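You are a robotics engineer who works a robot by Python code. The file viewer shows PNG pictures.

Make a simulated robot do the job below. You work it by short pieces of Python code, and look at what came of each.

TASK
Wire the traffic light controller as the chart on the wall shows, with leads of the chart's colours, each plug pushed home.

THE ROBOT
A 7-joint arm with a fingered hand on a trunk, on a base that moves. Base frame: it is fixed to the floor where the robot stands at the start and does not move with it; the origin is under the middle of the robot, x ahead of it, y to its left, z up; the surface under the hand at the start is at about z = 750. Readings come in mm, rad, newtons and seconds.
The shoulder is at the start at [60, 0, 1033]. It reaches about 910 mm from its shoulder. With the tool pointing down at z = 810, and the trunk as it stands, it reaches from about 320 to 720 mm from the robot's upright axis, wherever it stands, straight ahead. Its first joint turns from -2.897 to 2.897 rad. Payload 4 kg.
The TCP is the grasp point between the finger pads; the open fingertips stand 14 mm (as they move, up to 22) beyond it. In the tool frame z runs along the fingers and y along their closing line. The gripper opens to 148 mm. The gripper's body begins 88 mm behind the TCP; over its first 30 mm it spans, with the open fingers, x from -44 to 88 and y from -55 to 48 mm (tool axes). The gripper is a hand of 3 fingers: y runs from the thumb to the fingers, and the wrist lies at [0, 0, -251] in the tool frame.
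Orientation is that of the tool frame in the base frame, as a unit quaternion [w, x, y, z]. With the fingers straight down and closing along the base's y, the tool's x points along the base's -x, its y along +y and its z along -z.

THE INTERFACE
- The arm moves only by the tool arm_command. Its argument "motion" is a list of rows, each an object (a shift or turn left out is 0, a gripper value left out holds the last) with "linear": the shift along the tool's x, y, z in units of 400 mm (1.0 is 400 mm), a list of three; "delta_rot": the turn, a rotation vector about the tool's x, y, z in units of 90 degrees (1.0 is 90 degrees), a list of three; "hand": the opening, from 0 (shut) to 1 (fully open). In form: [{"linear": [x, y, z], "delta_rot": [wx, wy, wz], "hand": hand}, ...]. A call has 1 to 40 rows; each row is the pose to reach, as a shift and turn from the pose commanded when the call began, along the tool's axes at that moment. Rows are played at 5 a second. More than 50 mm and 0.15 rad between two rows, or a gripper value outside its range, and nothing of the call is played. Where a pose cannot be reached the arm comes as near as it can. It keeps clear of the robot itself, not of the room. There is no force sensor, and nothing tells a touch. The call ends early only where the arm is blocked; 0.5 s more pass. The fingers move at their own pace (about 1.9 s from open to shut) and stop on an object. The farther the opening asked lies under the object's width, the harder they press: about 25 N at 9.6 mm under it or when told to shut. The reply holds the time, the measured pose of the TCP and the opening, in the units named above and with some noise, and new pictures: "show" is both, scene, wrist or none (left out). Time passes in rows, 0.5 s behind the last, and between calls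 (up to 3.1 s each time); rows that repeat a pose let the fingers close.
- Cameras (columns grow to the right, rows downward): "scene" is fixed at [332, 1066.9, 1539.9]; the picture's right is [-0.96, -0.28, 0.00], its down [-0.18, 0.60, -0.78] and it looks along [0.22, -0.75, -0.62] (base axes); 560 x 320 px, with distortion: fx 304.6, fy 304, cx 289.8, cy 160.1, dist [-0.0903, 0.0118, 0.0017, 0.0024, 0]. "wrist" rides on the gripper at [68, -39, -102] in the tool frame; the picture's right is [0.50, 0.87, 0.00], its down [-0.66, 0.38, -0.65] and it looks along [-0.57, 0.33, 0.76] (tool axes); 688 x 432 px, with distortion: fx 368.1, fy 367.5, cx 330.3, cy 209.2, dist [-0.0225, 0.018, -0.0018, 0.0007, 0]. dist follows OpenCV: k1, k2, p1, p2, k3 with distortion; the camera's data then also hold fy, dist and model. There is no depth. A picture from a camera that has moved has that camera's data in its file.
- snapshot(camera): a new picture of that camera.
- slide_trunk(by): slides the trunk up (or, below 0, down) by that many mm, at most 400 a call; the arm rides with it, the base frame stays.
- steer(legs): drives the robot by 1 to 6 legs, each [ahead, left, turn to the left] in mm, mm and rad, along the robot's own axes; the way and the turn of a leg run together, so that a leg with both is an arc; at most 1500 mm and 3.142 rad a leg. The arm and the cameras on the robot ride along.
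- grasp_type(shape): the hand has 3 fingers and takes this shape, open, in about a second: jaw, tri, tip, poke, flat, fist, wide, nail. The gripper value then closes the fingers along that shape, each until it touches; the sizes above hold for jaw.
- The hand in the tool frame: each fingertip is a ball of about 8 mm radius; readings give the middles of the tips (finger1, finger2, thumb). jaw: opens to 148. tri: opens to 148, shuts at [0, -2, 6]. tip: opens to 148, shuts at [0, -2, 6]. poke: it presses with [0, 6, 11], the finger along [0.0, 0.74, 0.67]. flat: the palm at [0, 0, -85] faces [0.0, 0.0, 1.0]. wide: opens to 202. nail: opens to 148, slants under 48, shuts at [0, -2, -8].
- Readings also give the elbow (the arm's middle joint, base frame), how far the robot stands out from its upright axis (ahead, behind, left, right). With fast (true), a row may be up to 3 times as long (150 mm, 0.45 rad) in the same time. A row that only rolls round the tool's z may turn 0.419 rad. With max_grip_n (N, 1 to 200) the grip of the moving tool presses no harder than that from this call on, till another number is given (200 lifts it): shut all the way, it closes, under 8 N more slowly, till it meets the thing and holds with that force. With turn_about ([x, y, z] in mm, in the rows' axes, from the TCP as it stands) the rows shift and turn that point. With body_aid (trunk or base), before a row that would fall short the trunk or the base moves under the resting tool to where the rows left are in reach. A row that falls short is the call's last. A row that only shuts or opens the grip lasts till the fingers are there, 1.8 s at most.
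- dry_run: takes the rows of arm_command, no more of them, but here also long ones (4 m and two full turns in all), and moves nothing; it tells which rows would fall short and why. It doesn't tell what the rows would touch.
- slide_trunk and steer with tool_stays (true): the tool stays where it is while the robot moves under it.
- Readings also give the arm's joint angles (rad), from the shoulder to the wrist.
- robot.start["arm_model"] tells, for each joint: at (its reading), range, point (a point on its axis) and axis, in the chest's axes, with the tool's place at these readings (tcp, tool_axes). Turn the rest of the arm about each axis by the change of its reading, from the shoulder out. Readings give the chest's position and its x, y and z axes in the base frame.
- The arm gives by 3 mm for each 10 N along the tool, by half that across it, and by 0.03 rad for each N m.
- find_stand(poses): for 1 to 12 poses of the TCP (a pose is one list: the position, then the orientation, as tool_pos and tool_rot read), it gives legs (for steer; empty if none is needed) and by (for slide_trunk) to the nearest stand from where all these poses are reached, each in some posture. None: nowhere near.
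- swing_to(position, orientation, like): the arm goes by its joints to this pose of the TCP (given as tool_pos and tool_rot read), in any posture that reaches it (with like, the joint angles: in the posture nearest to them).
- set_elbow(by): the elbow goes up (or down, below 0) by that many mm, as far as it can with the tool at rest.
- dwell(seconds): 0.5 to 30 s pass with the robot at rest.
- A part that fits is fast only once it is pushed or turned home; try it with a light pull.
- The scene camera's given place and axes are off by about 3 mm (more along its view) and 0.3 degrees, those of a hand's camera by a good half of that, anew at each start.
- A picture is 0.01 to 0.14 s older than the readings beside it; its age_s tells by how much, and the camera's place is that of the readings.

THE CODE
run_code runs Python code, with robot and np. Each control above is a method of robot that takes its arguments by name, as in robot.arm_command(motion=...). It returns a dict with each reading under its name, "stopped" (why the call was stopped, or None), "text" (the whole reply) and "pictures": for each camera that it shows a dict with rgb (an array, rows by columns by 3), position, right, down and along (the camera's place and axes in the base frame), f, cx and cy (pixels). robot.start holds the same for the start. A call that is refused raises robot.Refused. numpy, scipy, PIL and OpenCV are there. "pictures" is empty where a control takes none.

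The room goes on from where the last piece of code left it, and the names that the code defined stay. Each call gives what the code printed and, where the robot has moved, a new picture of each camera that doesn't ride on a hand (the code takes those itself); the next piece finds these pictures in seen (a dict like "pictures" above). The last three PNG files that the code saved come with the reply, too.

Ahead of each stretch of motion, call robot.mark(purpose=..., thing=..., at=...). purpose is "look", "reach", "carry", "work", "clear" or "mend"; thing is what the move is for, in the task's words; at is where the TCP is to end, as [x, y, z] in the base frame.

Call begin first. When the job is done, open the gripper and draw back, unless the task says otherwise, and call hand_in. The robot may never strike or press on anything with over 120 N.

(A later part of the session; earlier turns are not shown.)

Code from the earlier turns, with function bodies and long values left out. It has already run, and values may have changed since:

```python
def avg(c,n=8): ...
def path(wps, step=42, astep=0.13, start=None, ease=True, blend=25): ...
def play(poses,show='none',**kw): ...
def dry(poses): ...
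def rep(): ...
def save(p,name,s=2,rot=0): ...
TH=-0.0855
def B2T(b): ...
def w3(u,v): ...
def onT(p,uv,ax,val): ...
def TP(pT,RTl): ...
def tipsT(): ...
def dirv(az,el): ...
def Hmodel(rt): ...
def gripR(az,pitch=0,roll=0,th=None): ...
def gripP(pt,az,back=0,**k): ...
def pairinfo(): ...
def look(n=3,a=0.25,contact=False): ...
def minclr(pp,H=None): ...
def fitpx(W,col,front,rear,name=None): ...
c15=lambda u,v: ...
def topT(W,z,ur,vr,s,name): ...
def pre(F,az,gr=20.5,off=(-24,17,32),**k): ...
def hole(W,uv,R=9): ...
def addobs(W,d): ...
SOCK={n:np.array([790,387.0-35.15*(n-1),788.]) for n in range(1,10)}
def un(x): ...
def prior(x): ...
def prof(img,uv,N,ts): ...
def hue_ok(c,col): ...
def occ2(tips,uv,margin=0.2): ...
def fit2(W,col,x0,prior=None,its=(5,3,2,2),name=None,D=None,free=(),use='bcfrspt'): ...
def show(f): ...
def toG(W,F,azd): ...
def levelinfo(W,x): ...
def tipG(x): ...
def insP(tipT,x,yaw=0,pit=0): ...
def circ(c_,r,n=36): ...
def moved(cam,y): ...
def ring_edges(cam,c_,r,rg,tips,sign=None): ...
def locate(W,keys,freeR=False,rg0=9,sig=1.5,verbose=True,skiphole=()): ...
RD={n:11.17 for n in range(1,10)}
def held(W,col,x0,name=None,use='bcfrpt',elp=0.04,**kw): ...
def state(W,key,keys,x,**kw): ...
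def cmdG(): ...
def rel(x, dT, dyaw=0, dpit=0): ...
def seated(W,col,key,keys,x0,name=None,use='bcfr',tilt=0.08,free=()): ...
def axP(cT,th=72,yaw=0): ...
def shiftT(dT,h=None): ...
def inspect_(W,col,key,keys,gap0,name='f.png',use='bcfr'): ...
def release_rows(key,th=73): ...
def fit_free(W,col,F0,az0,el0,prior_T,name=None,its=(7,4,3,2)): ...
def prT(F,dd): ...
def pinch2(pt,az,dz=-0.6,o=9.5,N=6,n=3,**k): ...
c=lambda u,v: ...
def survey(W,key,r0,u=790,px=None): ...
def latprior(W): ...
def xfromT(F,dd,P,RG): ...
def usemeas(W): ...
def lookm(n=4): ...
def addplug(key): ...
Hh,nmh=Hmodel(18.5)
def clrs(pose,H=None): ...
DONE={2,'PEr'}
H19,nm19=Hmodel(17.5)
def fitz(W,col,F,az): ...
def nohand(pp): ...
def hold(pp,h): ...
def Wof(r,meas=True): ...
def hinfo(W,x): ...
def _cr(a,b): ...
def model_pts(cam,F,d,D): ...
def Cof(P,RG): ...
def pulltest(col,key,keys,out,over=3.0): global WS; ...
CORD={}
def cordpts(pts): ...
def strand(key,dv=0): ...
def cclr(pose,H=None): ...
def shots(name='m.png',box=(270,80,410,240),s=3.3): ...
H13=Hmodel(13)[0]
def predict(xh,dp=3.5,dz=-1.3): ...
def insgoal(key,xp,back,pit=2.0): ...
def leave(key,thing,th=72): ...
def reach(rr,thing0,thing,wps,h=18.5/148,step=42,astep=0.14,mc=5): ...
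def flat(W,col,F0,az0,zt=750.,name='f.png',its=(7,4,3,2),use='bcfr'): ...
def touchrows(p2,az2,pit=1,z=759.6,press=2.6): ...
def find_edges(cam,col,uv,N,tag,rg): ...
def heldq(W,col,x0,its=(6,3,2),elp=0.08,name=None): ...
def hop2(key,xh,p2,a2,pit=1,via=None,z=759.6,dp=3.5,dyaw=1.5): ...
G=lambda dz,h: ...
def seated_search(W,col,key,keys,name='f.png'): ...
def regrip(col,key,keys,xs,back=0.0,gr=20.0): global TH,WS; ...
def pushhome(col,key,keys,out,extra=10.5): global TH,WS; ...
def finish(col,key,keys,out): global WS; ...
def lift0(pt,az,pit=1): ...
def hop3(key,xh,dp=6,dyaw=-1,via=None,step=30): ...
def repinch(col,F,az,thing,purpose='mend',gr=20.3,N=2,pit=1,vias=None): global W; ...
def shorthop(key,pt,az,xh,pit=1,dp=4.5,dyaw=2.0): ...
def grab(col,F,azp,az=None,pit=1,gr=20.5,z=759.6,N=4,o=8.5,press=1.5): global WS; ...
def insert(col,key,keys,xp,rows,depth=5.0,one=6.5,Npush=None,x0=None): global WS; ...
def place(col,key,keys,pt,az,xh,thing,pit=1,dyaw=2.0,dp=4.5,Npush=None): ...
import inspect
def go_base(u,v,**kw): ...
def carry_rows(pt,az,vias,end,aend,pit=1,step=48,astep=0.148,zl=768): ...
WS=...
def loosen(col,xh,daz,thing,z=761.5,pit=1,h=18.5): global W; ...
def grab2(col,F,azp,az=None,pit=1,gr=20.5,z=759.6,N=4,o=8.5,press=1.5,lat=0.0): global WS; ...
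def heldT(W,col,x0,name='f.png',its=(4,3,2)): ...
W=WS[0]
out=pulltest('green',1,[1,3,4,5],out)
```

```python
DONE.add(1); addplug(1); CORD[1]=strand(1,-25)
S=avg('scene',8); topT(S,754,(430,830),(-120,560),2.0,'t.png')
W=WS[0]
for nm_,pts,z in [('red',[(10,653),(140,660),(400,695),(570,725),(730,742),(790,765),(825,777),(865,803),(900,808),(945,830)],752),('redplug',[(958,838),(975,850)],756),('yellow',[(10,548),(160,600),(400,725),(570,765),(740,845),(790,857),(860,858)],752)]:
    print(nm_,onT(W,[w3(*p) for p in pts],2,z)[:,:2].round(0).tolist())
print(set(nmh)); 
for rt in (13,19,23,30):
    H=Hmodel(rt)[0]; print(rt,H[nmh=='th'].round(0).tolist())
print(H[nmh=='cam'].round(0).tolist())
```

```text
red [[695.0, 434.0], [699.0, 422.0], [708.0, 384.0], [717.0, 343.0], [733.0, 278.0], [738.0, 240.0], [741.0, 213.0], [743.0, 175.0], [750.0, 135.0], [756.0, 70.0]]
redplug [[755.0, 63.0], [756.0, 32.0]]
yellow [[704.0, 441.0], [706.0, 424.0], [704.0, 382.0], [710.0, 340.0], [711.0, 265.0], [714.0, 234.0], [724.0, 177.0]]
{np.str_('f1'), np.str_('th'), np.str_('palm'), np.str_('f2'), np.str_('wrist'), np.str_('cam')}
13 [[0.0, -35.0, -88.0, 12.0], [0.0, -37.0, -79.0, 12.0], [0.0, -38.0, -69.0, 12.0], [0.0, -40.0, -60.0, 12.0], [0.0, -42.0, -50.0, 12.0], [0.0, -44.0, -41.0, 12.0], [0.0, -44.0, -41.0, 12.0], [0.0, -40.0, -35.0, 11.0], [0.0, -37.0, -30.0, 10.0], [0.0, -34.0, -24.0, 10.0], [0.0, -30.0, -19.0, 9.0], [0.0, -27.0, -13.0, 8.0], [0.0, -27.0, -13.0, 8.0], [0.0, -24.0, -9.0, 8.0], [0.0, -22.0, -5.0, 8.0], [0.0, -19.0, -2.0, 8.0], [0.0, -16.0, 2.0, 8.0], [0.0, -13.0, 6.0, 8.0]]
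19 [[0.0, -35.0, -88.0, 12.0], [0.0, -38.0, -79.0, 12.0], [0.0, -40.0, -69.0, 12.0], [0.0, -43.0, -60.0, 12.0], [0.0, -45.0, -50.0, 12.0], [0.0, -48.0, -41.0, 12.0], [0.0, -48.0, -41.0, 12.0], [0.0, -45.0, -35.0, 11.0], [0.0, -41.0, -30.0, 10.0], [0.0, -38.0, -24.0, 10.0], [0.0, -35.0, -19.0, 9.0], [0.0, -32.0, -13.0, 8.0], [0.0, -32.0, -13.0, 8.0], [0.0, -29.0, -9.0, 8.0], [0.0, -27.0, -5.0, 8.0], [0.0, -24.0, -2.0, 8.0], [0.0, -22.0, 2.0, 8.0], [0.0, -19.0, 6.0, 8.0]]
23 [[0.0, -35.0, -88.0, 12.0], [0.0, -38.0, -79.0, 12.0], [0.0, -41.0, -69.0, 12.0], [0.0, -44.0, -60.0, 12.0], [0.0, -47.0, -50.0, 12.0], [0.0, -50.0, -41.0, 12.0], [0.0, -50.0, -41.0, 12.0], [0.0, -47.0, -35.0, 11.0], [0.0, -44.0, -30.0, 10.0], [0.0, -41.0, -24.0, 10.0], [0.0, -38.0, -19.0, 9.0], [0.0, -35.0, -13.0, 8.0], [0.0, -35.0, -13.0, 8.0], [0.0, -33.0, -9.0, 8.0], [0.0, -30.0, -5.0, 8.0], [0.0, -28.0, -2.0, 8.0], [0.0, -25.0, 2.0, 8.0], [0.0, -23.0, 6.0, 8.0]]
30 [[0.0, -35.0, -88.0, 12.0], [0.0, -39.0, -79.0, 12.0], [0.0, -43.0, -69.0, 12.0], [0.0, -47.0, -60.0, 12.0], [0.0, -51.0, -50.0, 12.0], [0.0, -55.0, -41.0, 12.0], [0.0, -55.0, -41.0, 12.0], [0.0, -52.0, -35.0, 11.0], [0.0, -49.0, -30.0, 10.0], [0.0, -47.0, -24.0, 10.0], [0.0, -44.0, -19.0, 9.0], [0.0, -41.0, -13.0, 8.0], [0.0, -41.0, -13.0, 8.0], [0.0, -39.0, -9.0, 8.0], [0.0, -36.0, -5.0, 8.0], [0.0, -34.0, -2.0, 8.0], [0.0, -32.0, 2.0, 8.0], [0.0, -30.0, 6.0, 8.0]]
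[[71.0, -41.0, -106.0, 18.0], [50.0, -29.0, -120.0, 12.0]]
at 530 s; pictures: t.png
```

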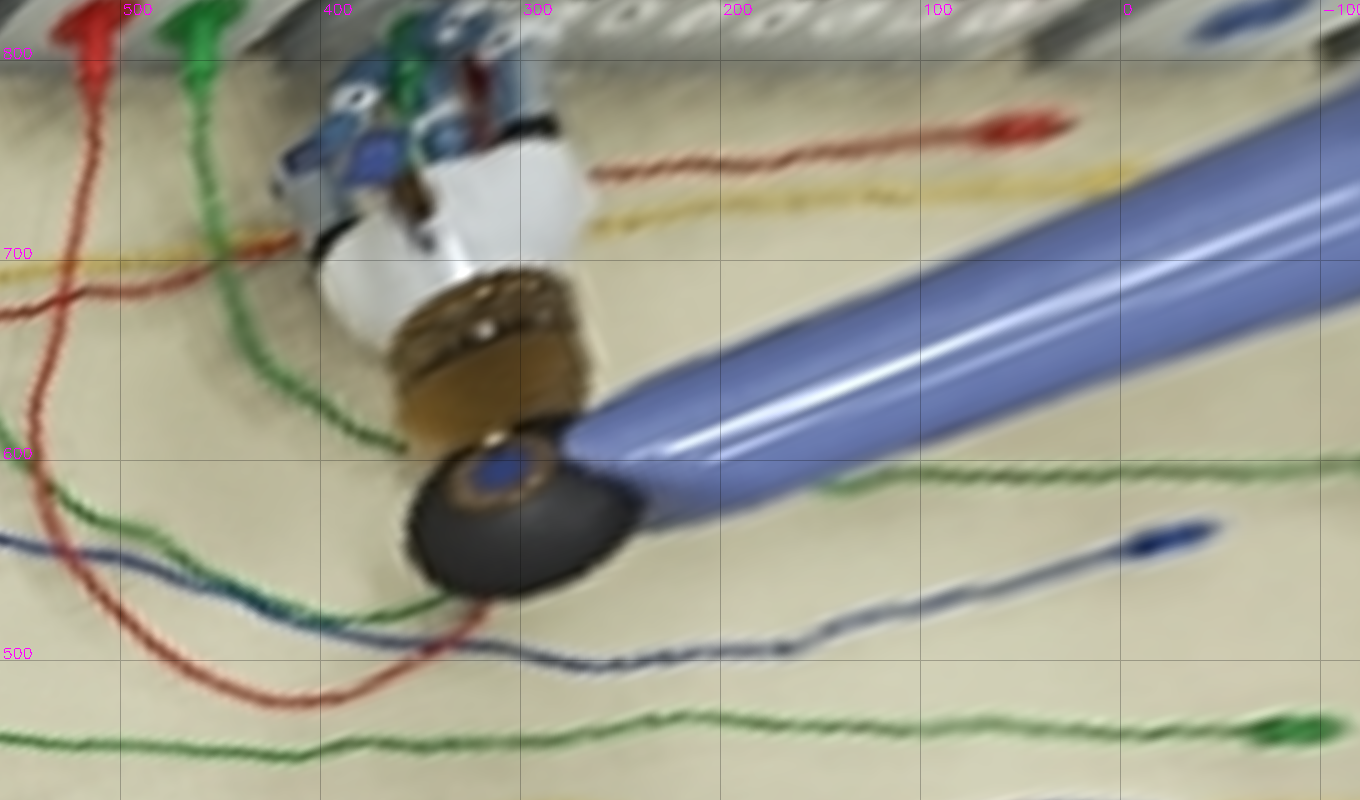

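```python
def thumbP(p,az=-48,pitch=-10,roll=-13,rt=19):
    R=gripR(az,pitch=pitch,roll=roll); return TP(np.array(p,float)-R@np.array([0,-rt,6.]),R)
for a in (-35,-42,-48,-55):
    q=thumbP([761,165,758],a); X=B2T(q[0]+H19[:,:3]@q[1].T); low=X[:,2]-H19[:,3]
    print(a,clrs(q,H19),cclr(q),{k:round(float(low[nmh==k].min()),1) for k in ('th','f2','f1','palm')},low[nmh=='th'].round(0).tolist())
rr=release_rows(1,TH)
a=-45
wps=[gripP([738,330,835],-12,pitch=2,roll=-3),thumbP([755,190,800],a+4),thumbP([761,165,772],a)]
pp=hold(path(wps,start=rr[-1][:2],step=40,astep=0.14,blend=15),22/148)
print(len(pp),minclr(pp,H19),[cclr(q) for q in rr+pp if cclr(q)],dry(rr+pp+[thumbP([761,165,758],a),thumbP([640,170,758],a)]))
```

```text
-35 {'ctl': (6.4, 'cam')} {} {'th': 751.3, 'f2': 757.0, 'f1': 772.0, 'palm': 798.4} [802.0, 794.0, 786.0, 779.0, 771.0, 764.0, 764.0, 762.0, 761.0, 759.0, 758.0, 756.0, 756.0, 755.0, 754.0, 753.0, 752.0, 751.0]
-42 {'ctl': (-4.6, 'cam')} {} {'th': 751.3, 'f2': 757.0, 'f1': 772.0, 'palm': 798.4} [802.0, 794.0, 786.0, 779.0, 771.0, 764.0, 764.0, 762.0, 761.0, 759.0, 758.0, 756.0, 756.0, 755.0, 754.0, 753.0, 752.0, 751.0]
-48 {'ctl': (-13.8, 'cam')} {} {'th': 751.3, 'f2': 757.0, 'f1': 772.0, 'palm': 798.4} [802.0, 794.0, 786.0, 779.0, 771.0, 764.0, 764.0, 762.0, 761.0, 759.0, 758.0, 756.0, 756.0, 755.0, 754.0, 753.0, 752.0, 751.0]
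-55 {'ctl': (-23.6, 'cam')} {} {'th': 751.3, 'f2': 757.0, 'f1': 772.0, 'palm': 798.4} [802.0, 794.0, 786.0, 779.0, 771.0, 764.0, 764.0, 762.0, 761.0, 759.0, 758.0, 756.0, 756.0, 755.0, 754.0, 753.0, 752.0, 751.0]
8 -5.8 [{2: (-6.6, 'f2'), 1: (10.6, 'f2')}, {2: (-6.6, 'f2'), 1: (10.6, 'f2')}, {2: (-5.4, 'f2'), 1: (8.4, 'th')}] every row is in reach
fingertips at the last pose, as now bent (base frame): [[652.0, 96.0, 777.0], [636.0, 97.0, 767.0], [649.0, 109.0, 763.0]]
at 530 s; pictures: scene
```

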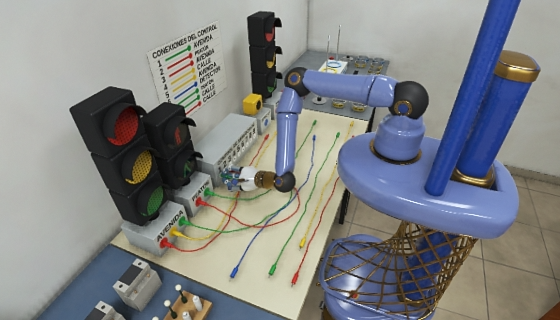

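```python
for a,pit_,ro in [(-30,-10,-13),(-30,-14,-13),(-33,-8,-11),(-30,-8,-14)]:
    q=thumbP([760,165,758],a,pit_,ro); X=B2T(q[0]+H19[:,:3]@q[1].T); low=X[:,2]-H19[:,3]
    print(a,clrs(q,H19),{k:round(float(low[nmh==k].min()),1) for k in ('th','f2','f1','palm')}); m=nmh=='th'; print(np.c_[X[m],H19[m,3]][-7:].round(1).tolist())
```

```text
-30 {'ctl': (10.3, 'f1')} {'th': 751.3, 'f2': 757.0, 'f1': 772.0, 'palm': 798.4}
[[749.9, 183.8, 764.5, 8.3], [749.9, 183.8, 764.5, 8.3], [751.9, 179.8, 763.4, 8.1], [753.9, 175.8, 762.3, 8.0], [755.9, 171.8, 761.1, 7.8], [757.9, 167.8, 760.0, 7.7], [759.9, 163.7, 758.8, 7.5]]
-30 {'ctl': (8.3, 'f1')} {'th': 751.3, 'f2': 756.9, 'f1': 770.6, 'palm': 804.7}
[[750.3, 183.6, 765.8, 8.3], [750.3, 183.6, 765.8, 8.3], [752.2, 179.6, 764.4, 8.1], [754.2, 175.6, 763.0, 8.0], [756.1, 171.7, 761.6, 7.8], [758.0, 167.7, 760.2, 7.7], [760.0, 163.7, 758.8, 7.5]]
-33 {'ctl': (12.5, 'f1')} {'th': 751.3, 'f2': 756.0, 'f1': 772.3, 'palm': 795.2}
[[750.7, 184.3, 764.3, 8.3], [750.7, 184.3, 764.3, 8.3], [752.5, 180.2, 763.2, 8.1], [754.3, 176.1, 762.1, 8.0], [756.2, 172.0, 761.0, 7.8], [758.0, 167.9, 759.9, 7.7], [759.8, 163.7, 758.8, 7.5]]
-30 {'ctl': (10.7, 'f1')} {'th': 751.4, 'f2': 757.6, 'f1': 772.8, 'palm': 795.0}
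[[749.7, 184.0, 763.7, 8.3], [749.7, 184.0, 763.7, 8.3], [751.7, 180.0, 762.7, 8.1], [753.8, 175.9, 761.8, 8.0], [755.8, 171.9, 760.8, 7.8], [757.9, 167.8, 759.8, 7.7], [759.9, 163.8, 758.9, 7.5]]
at 530 s; pictures: none, as the robot has not moved
```

```python
a=-30; TQ=lambda p,a=-30:thumbP(p,a,-12,-13,rt=18.7)
wps=[gripP([738,330,835],-8,pitch=2,roll=-3),TQ([756,195,800],-27),TQ([760,165,769])]
W=reach(rr,'green plug in terminal 1','red and yellow cords along the controller',wps,h=22/148,step=40)
print(tipsT().round(1).tolist())
```

```text
8 clr 9.6 [] every row is in reach

t 534.2 pos [765.2, 85.2, 784.2] err [-1.2 -1.5  1.1] rerr [-0.001  0.     0.002] w 22.3 tips [[16.9, 9.6, 6.1], [-16.2, 9.6, 5.1], [0.8, -19.2, 6.2]] q [0.475, 1.22, 0.611, 1.881, 0.834, -1.058, 0.077] base [171.9, 236.1, -0.092]
[-0.2 -0.7  1.2]
[[772.4, 143.8, 793.0], [744.0, 135.4, 778.0], [759.7, 163.9, 770.1]]
at 534 s; pictures: scene, w.png
```

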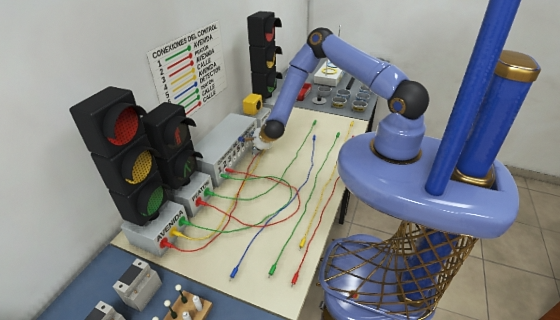

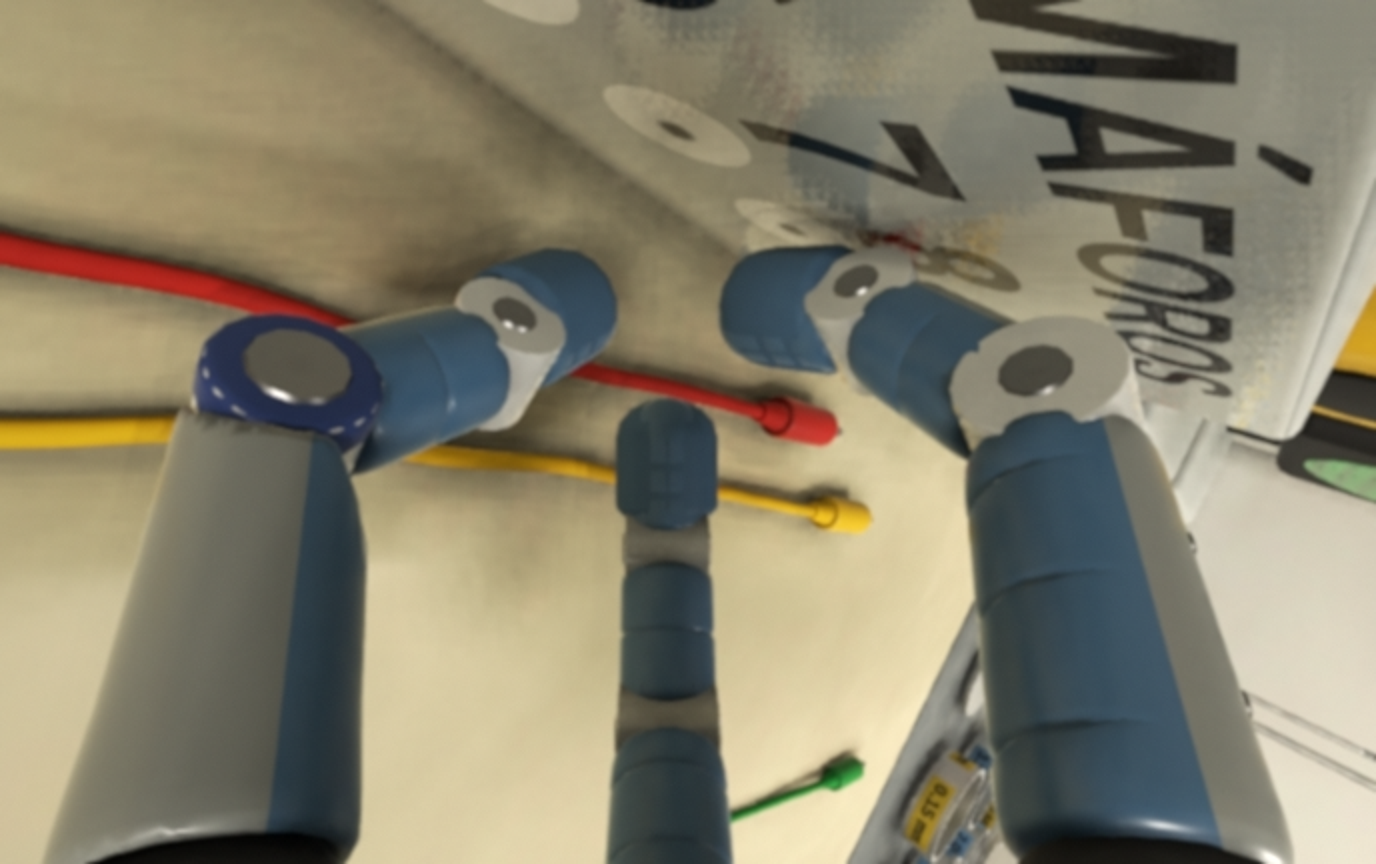

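```python
print(onT(W,[w3(*p) for p in [(100,263),(250,298),(340,322),(590,373),(750,410)]],2,752)[:,:2].round(0).tolist())
rows=[TQ([760,165,762]),TQ([759.5,165,758.2]),TQ([756,165,757.5])]
rows+=path([TQ([715,166,757.5],-38),TQ([645,170,757.5],-48)],start=rows[-1],step=16,astep=0.1,blend=5)
print(len(rows),minclr(rows,H19))
robot.mark(purpose='work',thing='red and yellow cords: draw them clear of the controller',at=rows[-1][0].round(0).tolist())
r=play(nohand(rows)); rep(); print(tipsT().round(1).tolist())
W=look(2,a=0); save(W,'w.png',2); S=avg('scene',6); topT(S,754,(430,830),(-120,560),2.0,'t.png')
```

```text
[[741.0, 225.0], [743.0, 207.0], [744.0, 193.0], [749.0, 138.0], [755.0, 74.0]]
12 9.6
t 537.1 pos [647.3, 103.4, 772.9] err [-1.2 -0.3  1.3] rerr [-0.003 -0.001  0.002] w 22.2 tips [[16.9, 9.6, 6.1], [-16.2, 9.6, 5.1], [0.8, -19.2, 6.2]] q [0.456, 1.271, 0.654, 2.107, 0.981, -1.375, 0.428] base [171.9, 236.1, -0.092]
[[650.5, 146.9, 781.7], [621.0, 147.7, 766.7], [644.7, 169.8, 758.8]]
at 537 s; pictures: scene, w.png, t.png
```

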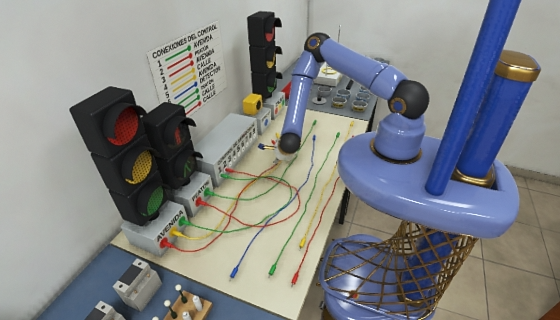

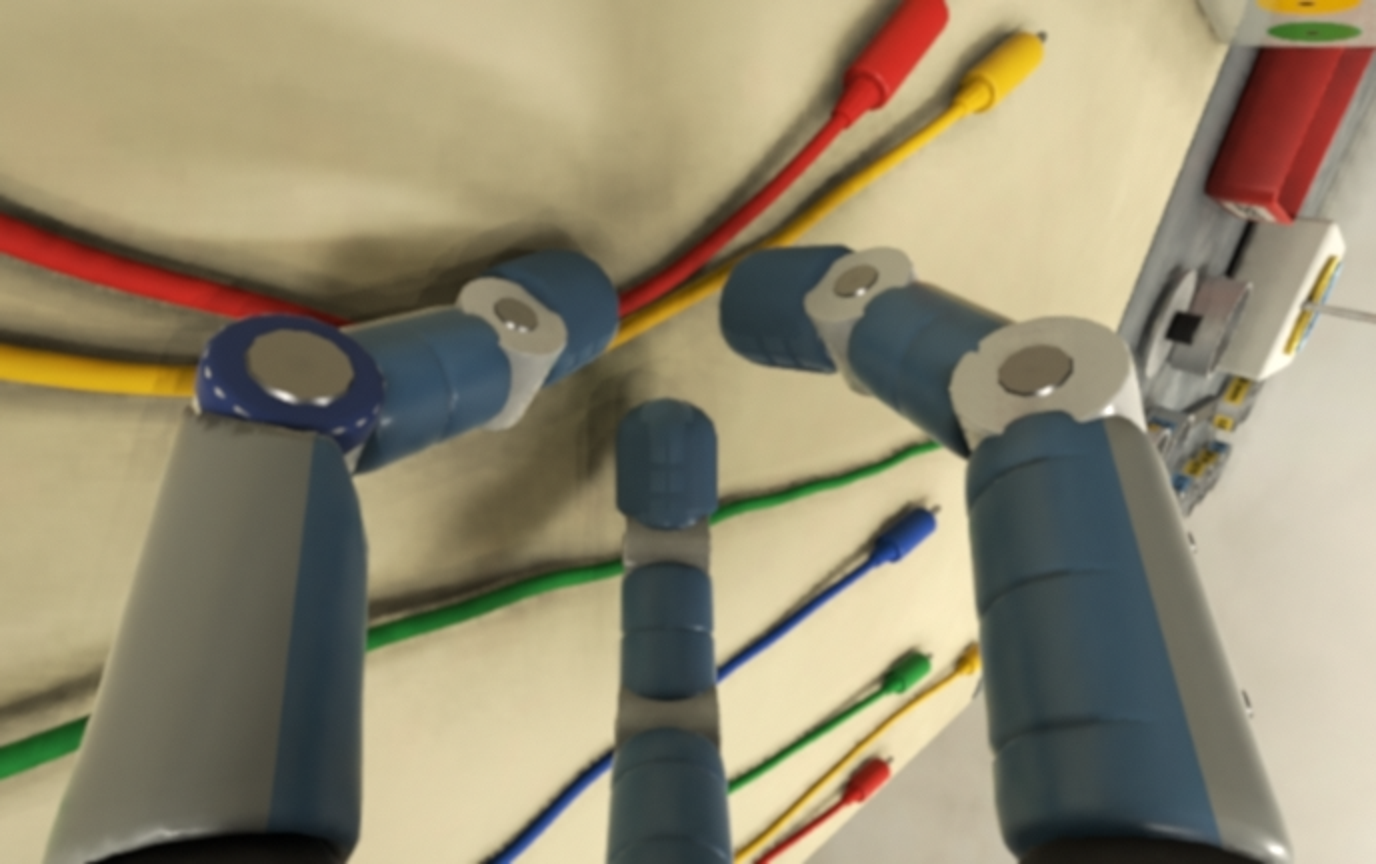

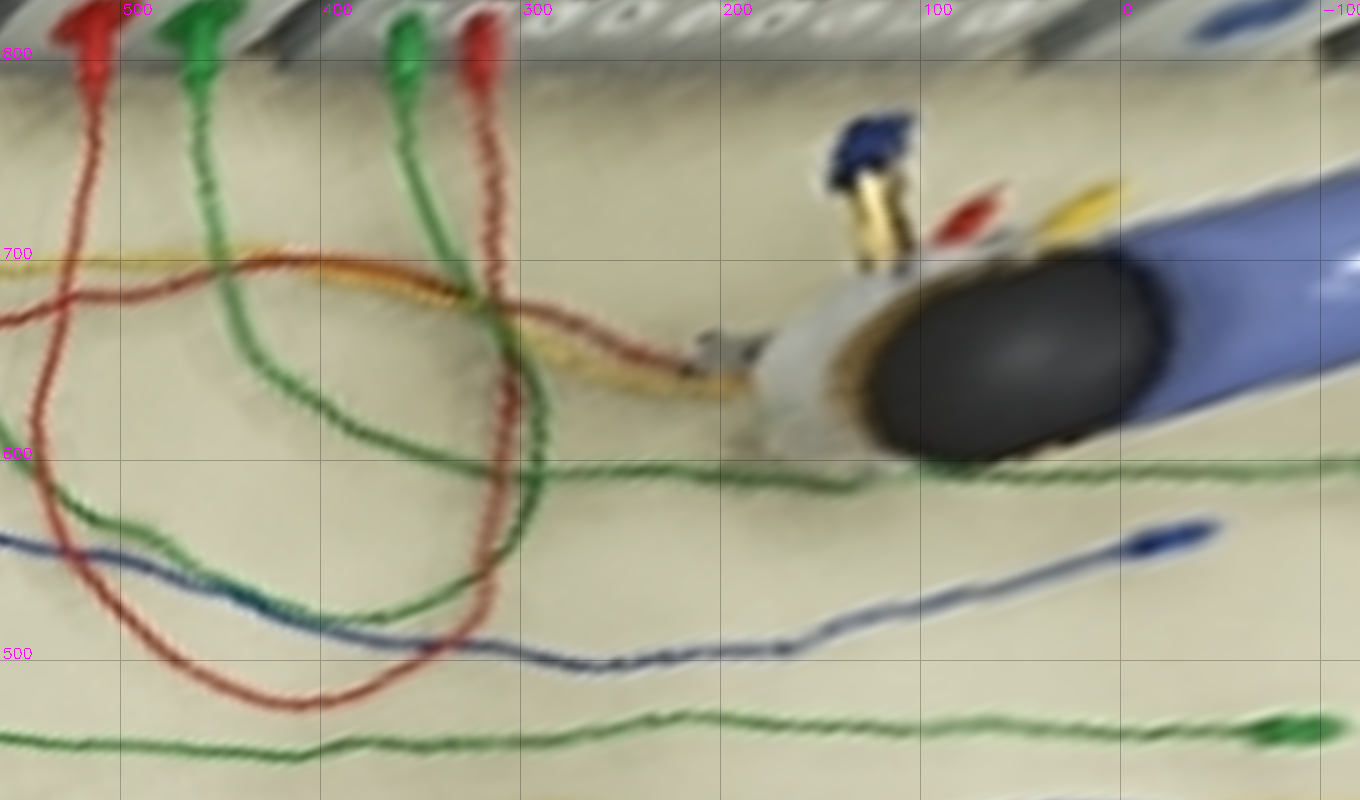

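```python
W=usemeas(W)
print('red',onT(W,[w3(932,5),w3(866,88),w3(840,120)],2,756).round(1).tolist())
print('yel',onT(W,[w3(1033,44),w3(978,92)],2,756).round(1).tolist())
print('ycord',onT(W,[w3(*p) for p in [(950,115),(900,152),(850,188),(790,233),(700,295)]],2,752)[:,:2].round(0).tolist())
print('rcord',onT(W,[w3(*p) for p in [(820,145),(770,195),(700,255),(630,300)]],2,752)[:,:2].round(0).tolist())
print('calle',onT(W,[w3(1314,32),w3(1306,3)],0,790).round(1).tolist())
Fr,azr=fitpx(W,'red',(932,5),(866,88),'f.png'); Fy,azy=fitpx(W,'yellow',(1033,44),(978,92))
```

```text
red [[719.8, 70.7, 756.0], [697.0, 90.2, 756.0], [688.7, 97.5, 756.0]]
yel [[727.3, 5.1, 756.0], [708.1, 32.2, 756.0]]
ycord [[701.0, 37.0], [687.0, 59.0], [675.0, 79.0], [662.0, 101.0], [647.0, 128.0]]
rcord [[683.0, 97.0], [670.0, 112.0], [655.0, 131.0], [645.0, 149.0]]
calle [[790.0, -229.4, 788.5], [790.0, -184.8, 787.8]]
red [717.8  72.8 756. ] -39.7 init [719.8  70.7 756. ] -40.6 rms 0.5 31
yellow [723.2   9.9 756. ] -56.2 init [727.3   5.1 756. ] -54.8 rms 0.56 43
at 537 s; pictures: f.png
```

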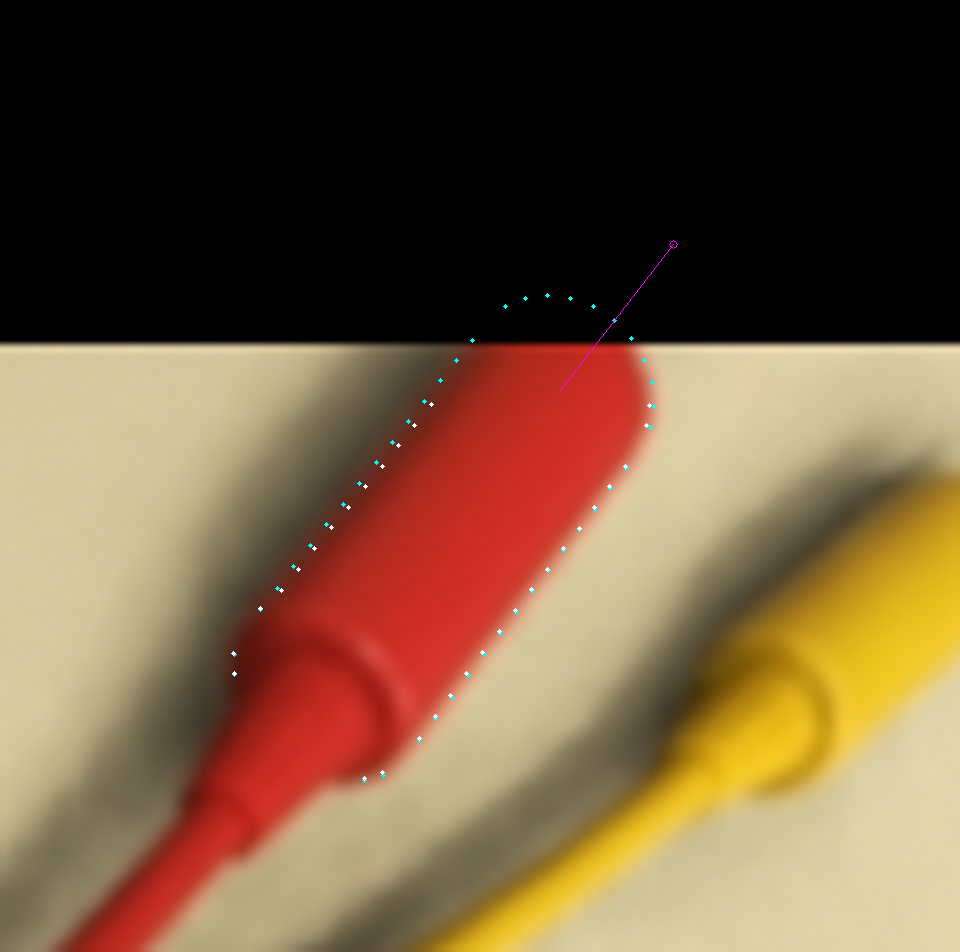

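```python
CORD[2]=cordpts([[752,351.8,788],[735,348,785],[713,338,775],[695,326,767],[675,312,761],[640,308,755]])
CORD[1]=cordpts([[752,387,788],[735,383,785],[713,362,776],[695,337,769],[675,313,764],[640,294,756]])
F0,az0=Fr,azr; d=dirv(np.radians(az0),0); l=np.array([-d[1],d[0],0]); pt=F0-20*d; pt[2]=759.6
wps=[TQ([650,169,768],-48),gripP(pt-22*d+3*l+[0,0,20],az0,pitch=-1,roll=-2),gripP(pt-4*d+3*l+[0,0,11],az0,pitch=1)]
W=reach(None,None,'red lead, free plug (for terminal 3)',wps,step=22)
F,az,ok=flat(W,'red',F0,az0)
```

```text
7 clr 69.5 [] every row is in reach

t 539.0 pos [707.1, 30.6, 778.6] err [ 1.1 -0.1 -1.1] rerr [ 0.002  0.002 -0.003] w 18.0 tips [[14.2, 8.1, 6.3], [-14.6, 8.4, 6.3], [0.6, -17.0, 5.7]] q [0.585, 1.292, 0.506, 2.068, 0.475, -1.335, 0.623] base [171.9, 236.1, -0.092]
[ 0.9 -0.2 -0.4]
red F [717.4  67.7 756. ] az -42.8 rms 0.2 [15, 10, 13, 3, 0, 0, 0]
at 539 s; pictures: scene, w.png, f.png
```

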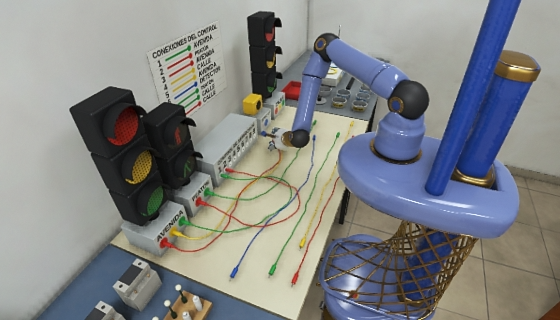

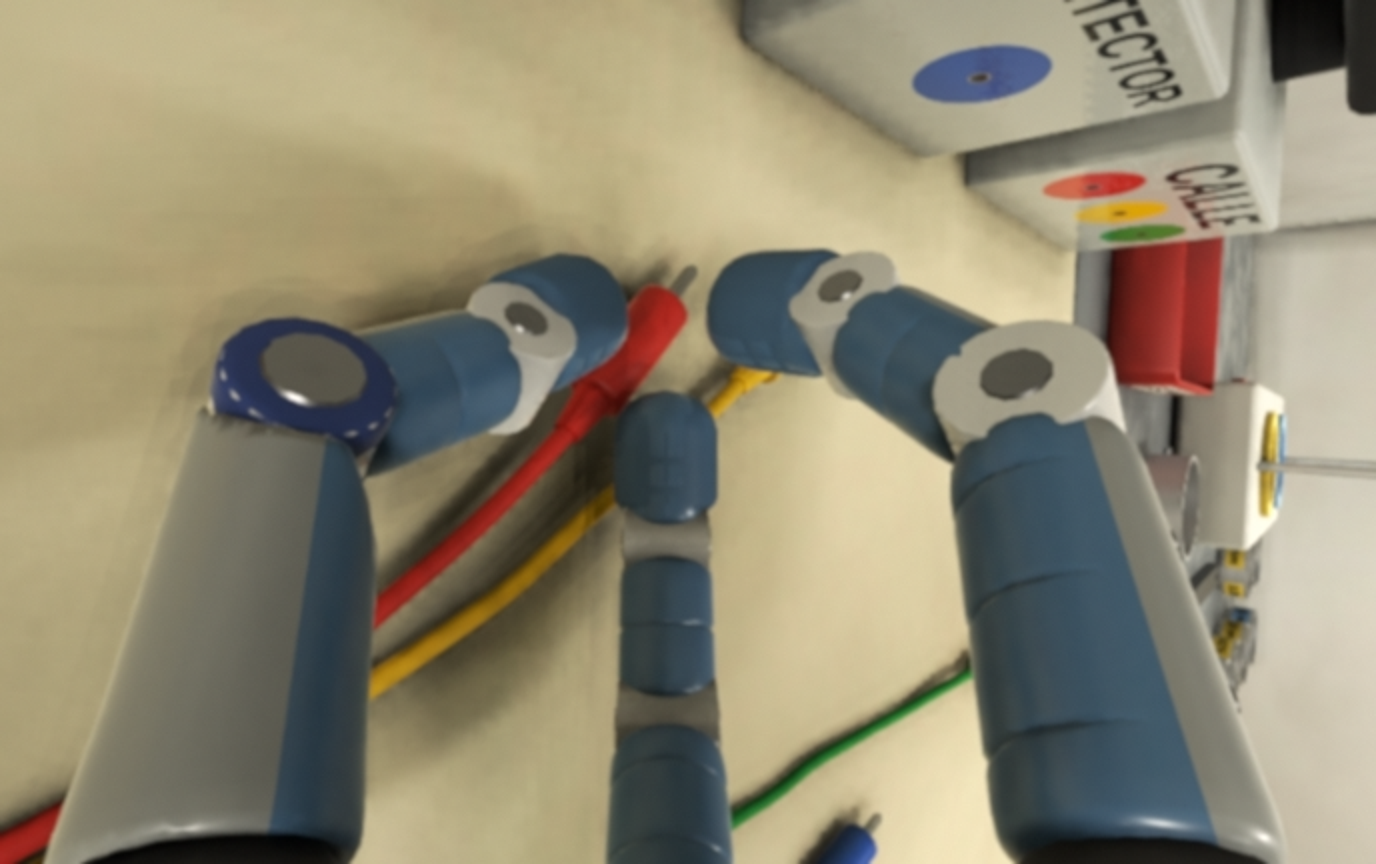

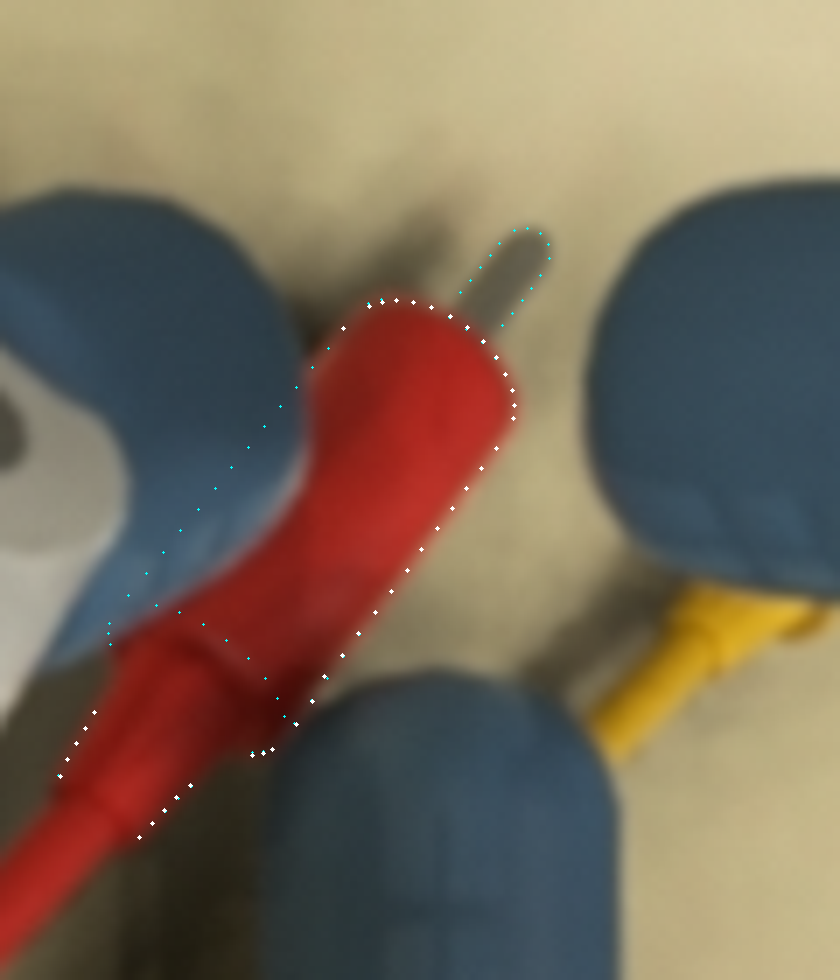

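```python
Wsv=W
for k,px in [('DET',(981,77)),('CAr',(1095,186)),('CAy',(1121,212)),('CAg',(1143,233))]:
    print(k,onT(W,[w3(*px)],0,790).round(1))
    try: c_,r_=survey(W,k,17.15,px=np.array(w3(*px))); SOCK[k]=np.array([790,c_[1],788.4]); RD[k]=17.15
    except Exception as e: print(e)
print('base edge',onT(W,[w3(745,42),w3(920,155),w3(968,186),w3(1075,250)],2,750).round(1).tolist())
pt,xh,ok=grab('red',F,az,gr=20.0,N=2.5); save(WS[0],'w.png',2); print(ok)
```

```text
DET [[790.  -21.  788.4]]
DET [790.   -20.33 788.14] r 17.39 36 rms 0.46 cam [695.3 184.  867.1]
CAr [[ 790.  -141.3  788.7]]
cannot reshape array of size 1 into shape (1,2)
CAy [[ 790.  -187.   788.4]]
cannot reshape array of size 1 into shape (1,2)
CAg [[ 790.  -232.6  788.6]]
cannot reshape array of size 1 into shape (1,2)
base edge [[789.4, 35.3, 750.0], [789.6, -68.0, 750.0], [789.7, -112.8, 750.0], [792.8, -267.6, 750.0]]
down 539.9 w 18.0 sep 30.2 top [13.9, 0.1, 19.1] f2 [0.7, -15.2, -0.2] th [-0.2, 15.0, -0.7]
shut 541.6 w 12.4 sep 23.9 top [8.4, -0.8, 15.9] f2 [1.6, -12.3, 1.9] th [-0.1, 11.5, 1.1] [ 1.2 -0.2  0.6]
F [20.91 -1.86 -2.72] az,el [-1.6 -1. ] [] sd [0.33 0.26 0.38] [0.4 0.5] rms 0.37 [9, 10, 7, 3, 0, 8, 5] {'b': -0.17, 'c': -0.1, 'f': 0.05, 'r': -0.03, 'p': 0.41, 't': 0.09}
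   axis at pair [ 0.7 -1.3 -2.4] h 3.9
True
at 542 s; pictures: scene, f.png, w.png
```

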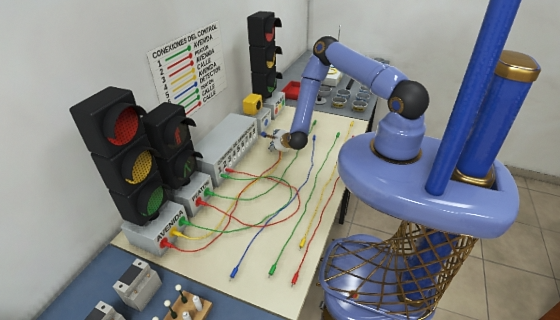

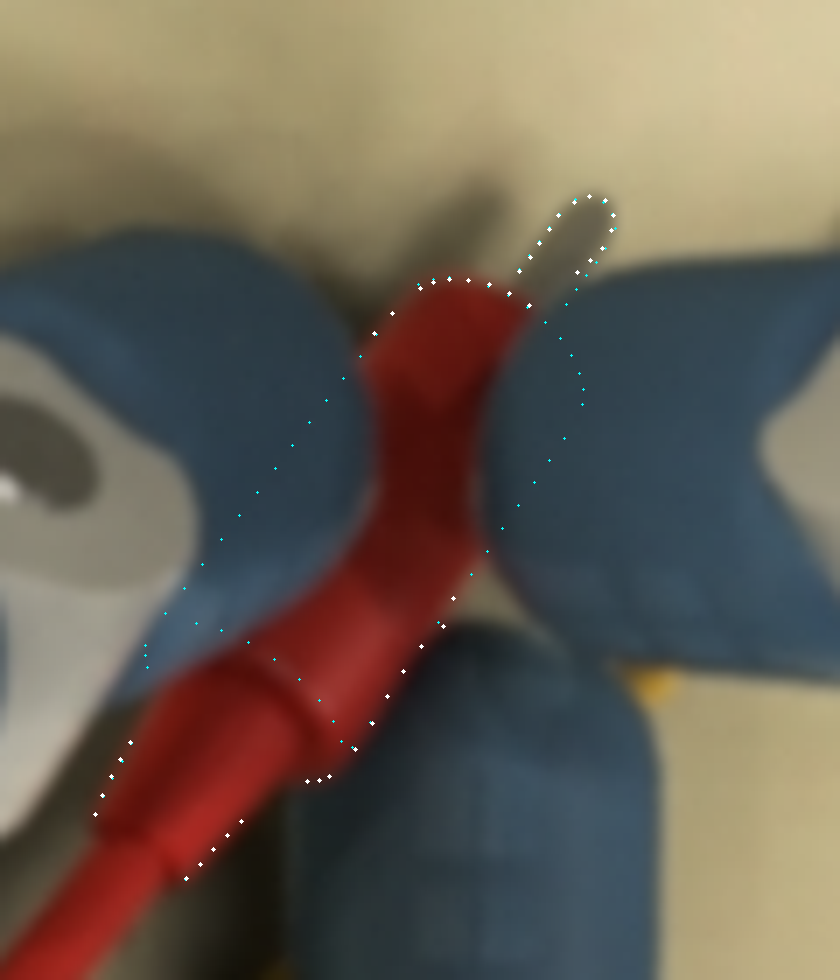

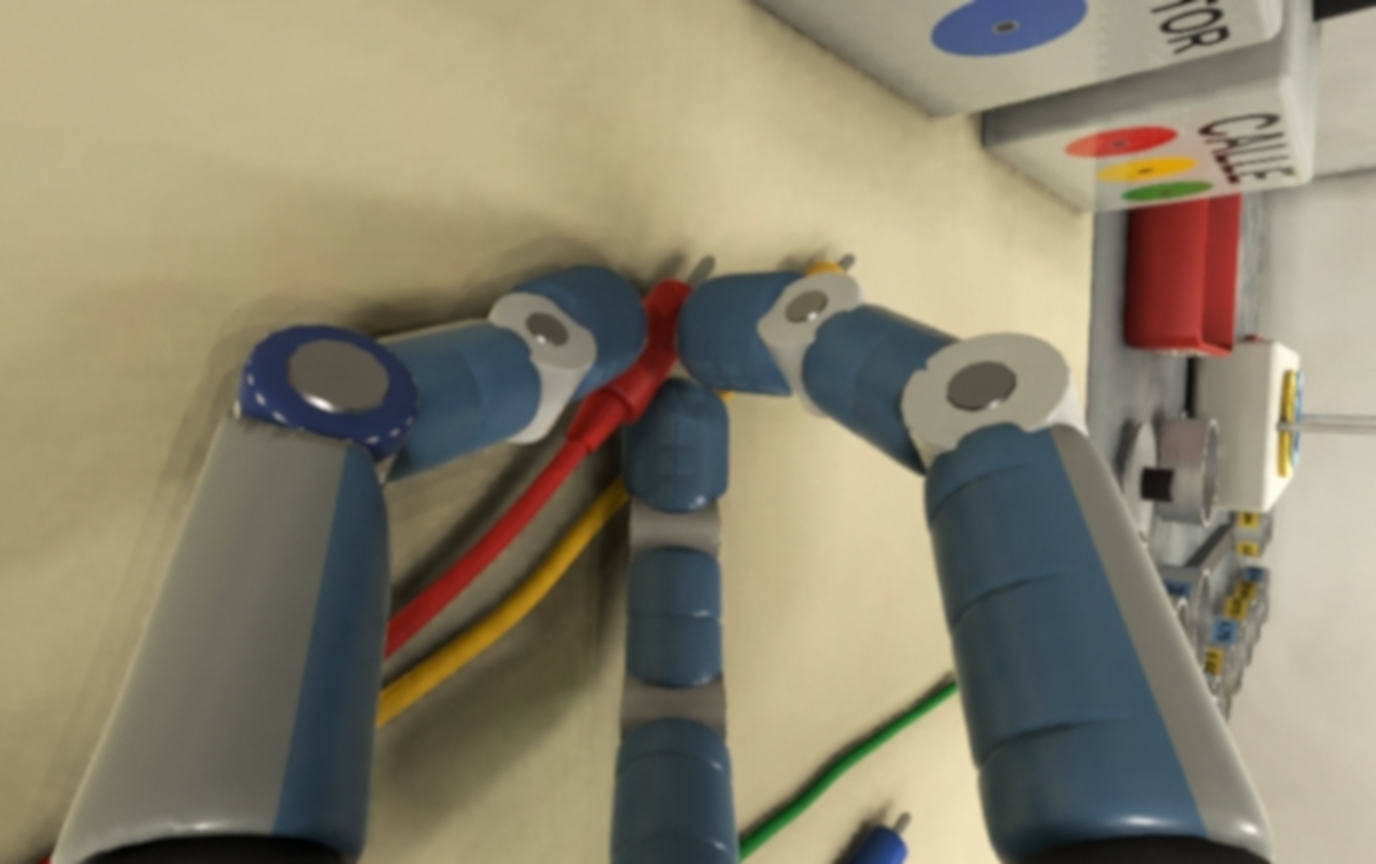

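```python
for k,v in [('CAr',-140.5),('CAy',-186),('CAg',-231.5)]: SOCK[k]=np.array([790,v,788.4]); RD[k]=17.15
def carry(col,thing,vias,end,aend,xh,go=True,**kw):
    global W,WS
    rows=carry_rows(pt,az,vias,end,aend,**kw); print(len(rows),minclr(rows,H13),[(i,cclr(q,H13)) for i,q in enumerate(rows) if cclr(q,H13)]); t=dry(rows); print(t[:22])
    if not(go and t.startswith('every') and minclr(rows,H13)>4): print(t); return None
    robot.mark(purpose='carry',thing=thing,at=rows[-1][0].round(0).tolist())
    r=play(rows,show='wrist'); W=Wof(r); WS=[W]; print(r['time_s'],pairinfo(),W['res'].round(1)); save(W,'w.png',2)
    xh2,ok=heldq(W,col,xh,its=(8,4,2),name='f.png'); hinfo(W,xh2); print(ok); return xh2
vias=[(692,112,770,-30),(668,200,773,-3),(660,275,776,14),(700,292,772,22)]
xh2=carry('red','red lead, plug to terminal 3',vias,(751,298),27,xh,step=42)
```

```text
12 20.3 [(8, {1: (10.2, 'th')}), (9, {2: (5.2, 'th'), 1: (3.1, 'th')}), (10, {2: (2.9, 'th'), 1: (5.1, 'th')}), (11, {2: (0.8, 'th'), 1: (3.3, 'th')})]
every row is in reach

544.3 w 12.2 sep 23.4 top [8.4, -0.8, 15.9] f2 [1.1, -12.3, 2.3] th [0.3, 11.0, 0.1] [-1.9  0.4 -0.6]
F [21.4  -0.31 -3.57] az,el [3.7 2.6] [] sd [0.3  0.24 0.37] [1.  1.5] rms 0.37 [10, 10, 9, 3, 0, 0, 0] {'b': -0.07, 'c': 0.09, 'f': 0.04, 'r': -0.06}
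   axis at pair [ 0.7 -1.7 -4.5] h 5.7
True
at 544 s; pictures: scene, w.png, f.png
```

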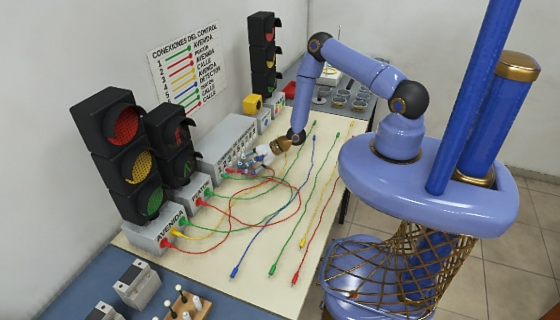

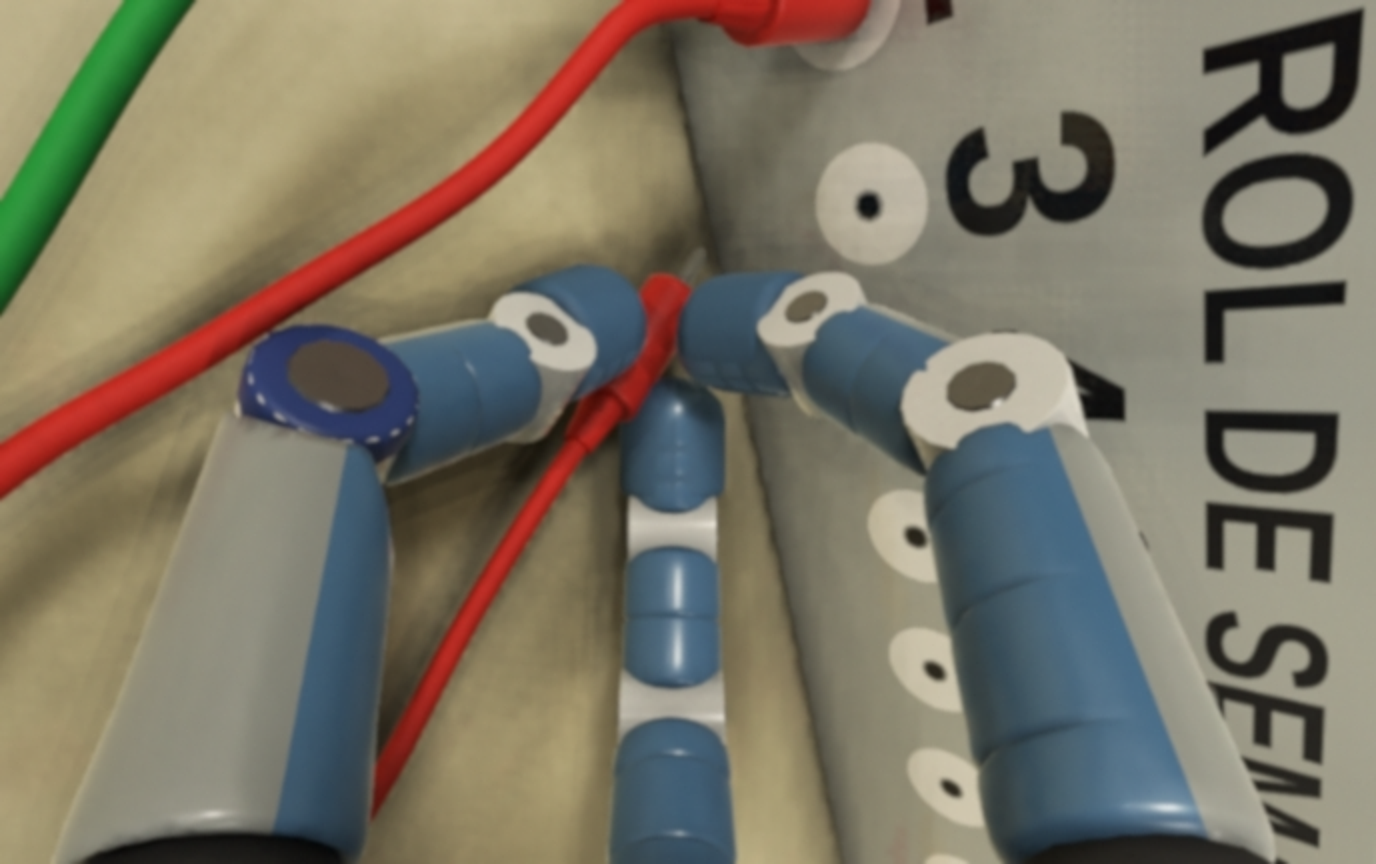

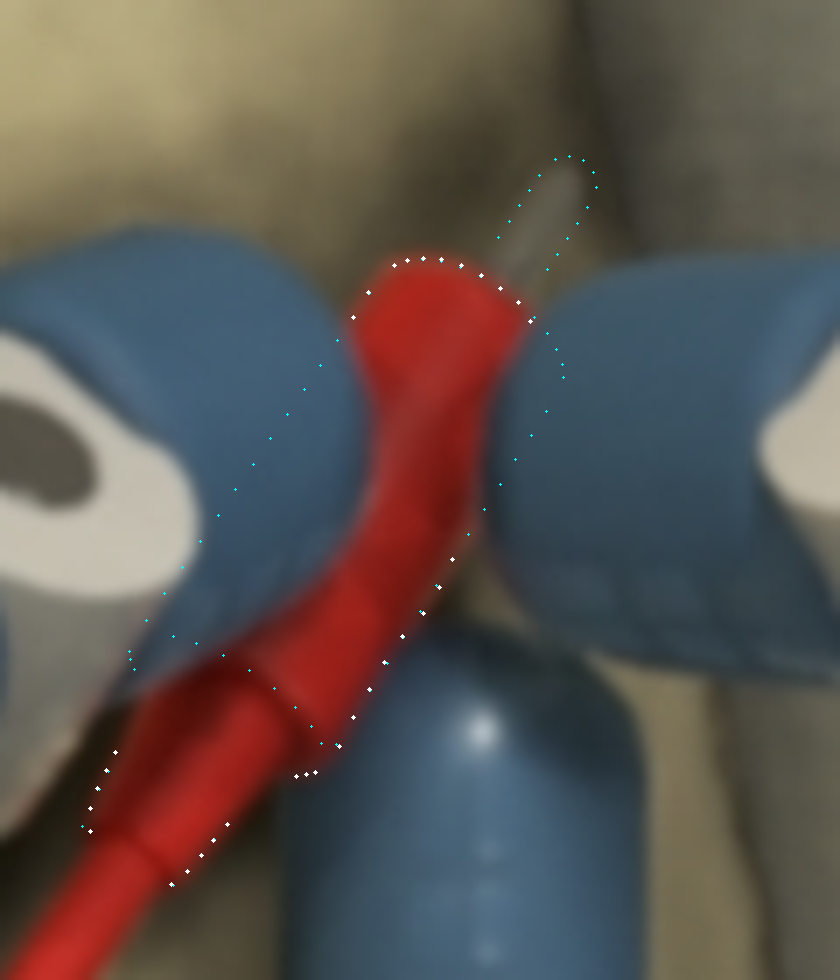

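```python
F,az,ok=loosen('red',xh2,1,'red lead, plug below terminal 3',z=761.0)
if ok and abs(az-28)<14: res=grab2('red',F,az,az=az-np.clip(az-28,-5,5)*0.5,gr=20.5)
```

```text
545.3 w 16.8 sep 28.4 top [10.0, 0.0, 18.0] f2 [0.1, -13.9, -0.2] th [-0.3, 14.5, -0.6] [-1.2 -0.5  0.1]
start 15.7 [767.2 311.6 756. ] 50.7 hand 28.0
red F [764.6 311.3 756. ] az 53.1 rms 0.47 [16, 10, 11, 6, 0, 0, 0]
at 545 s; pictures: scene, w.png, f.png
```

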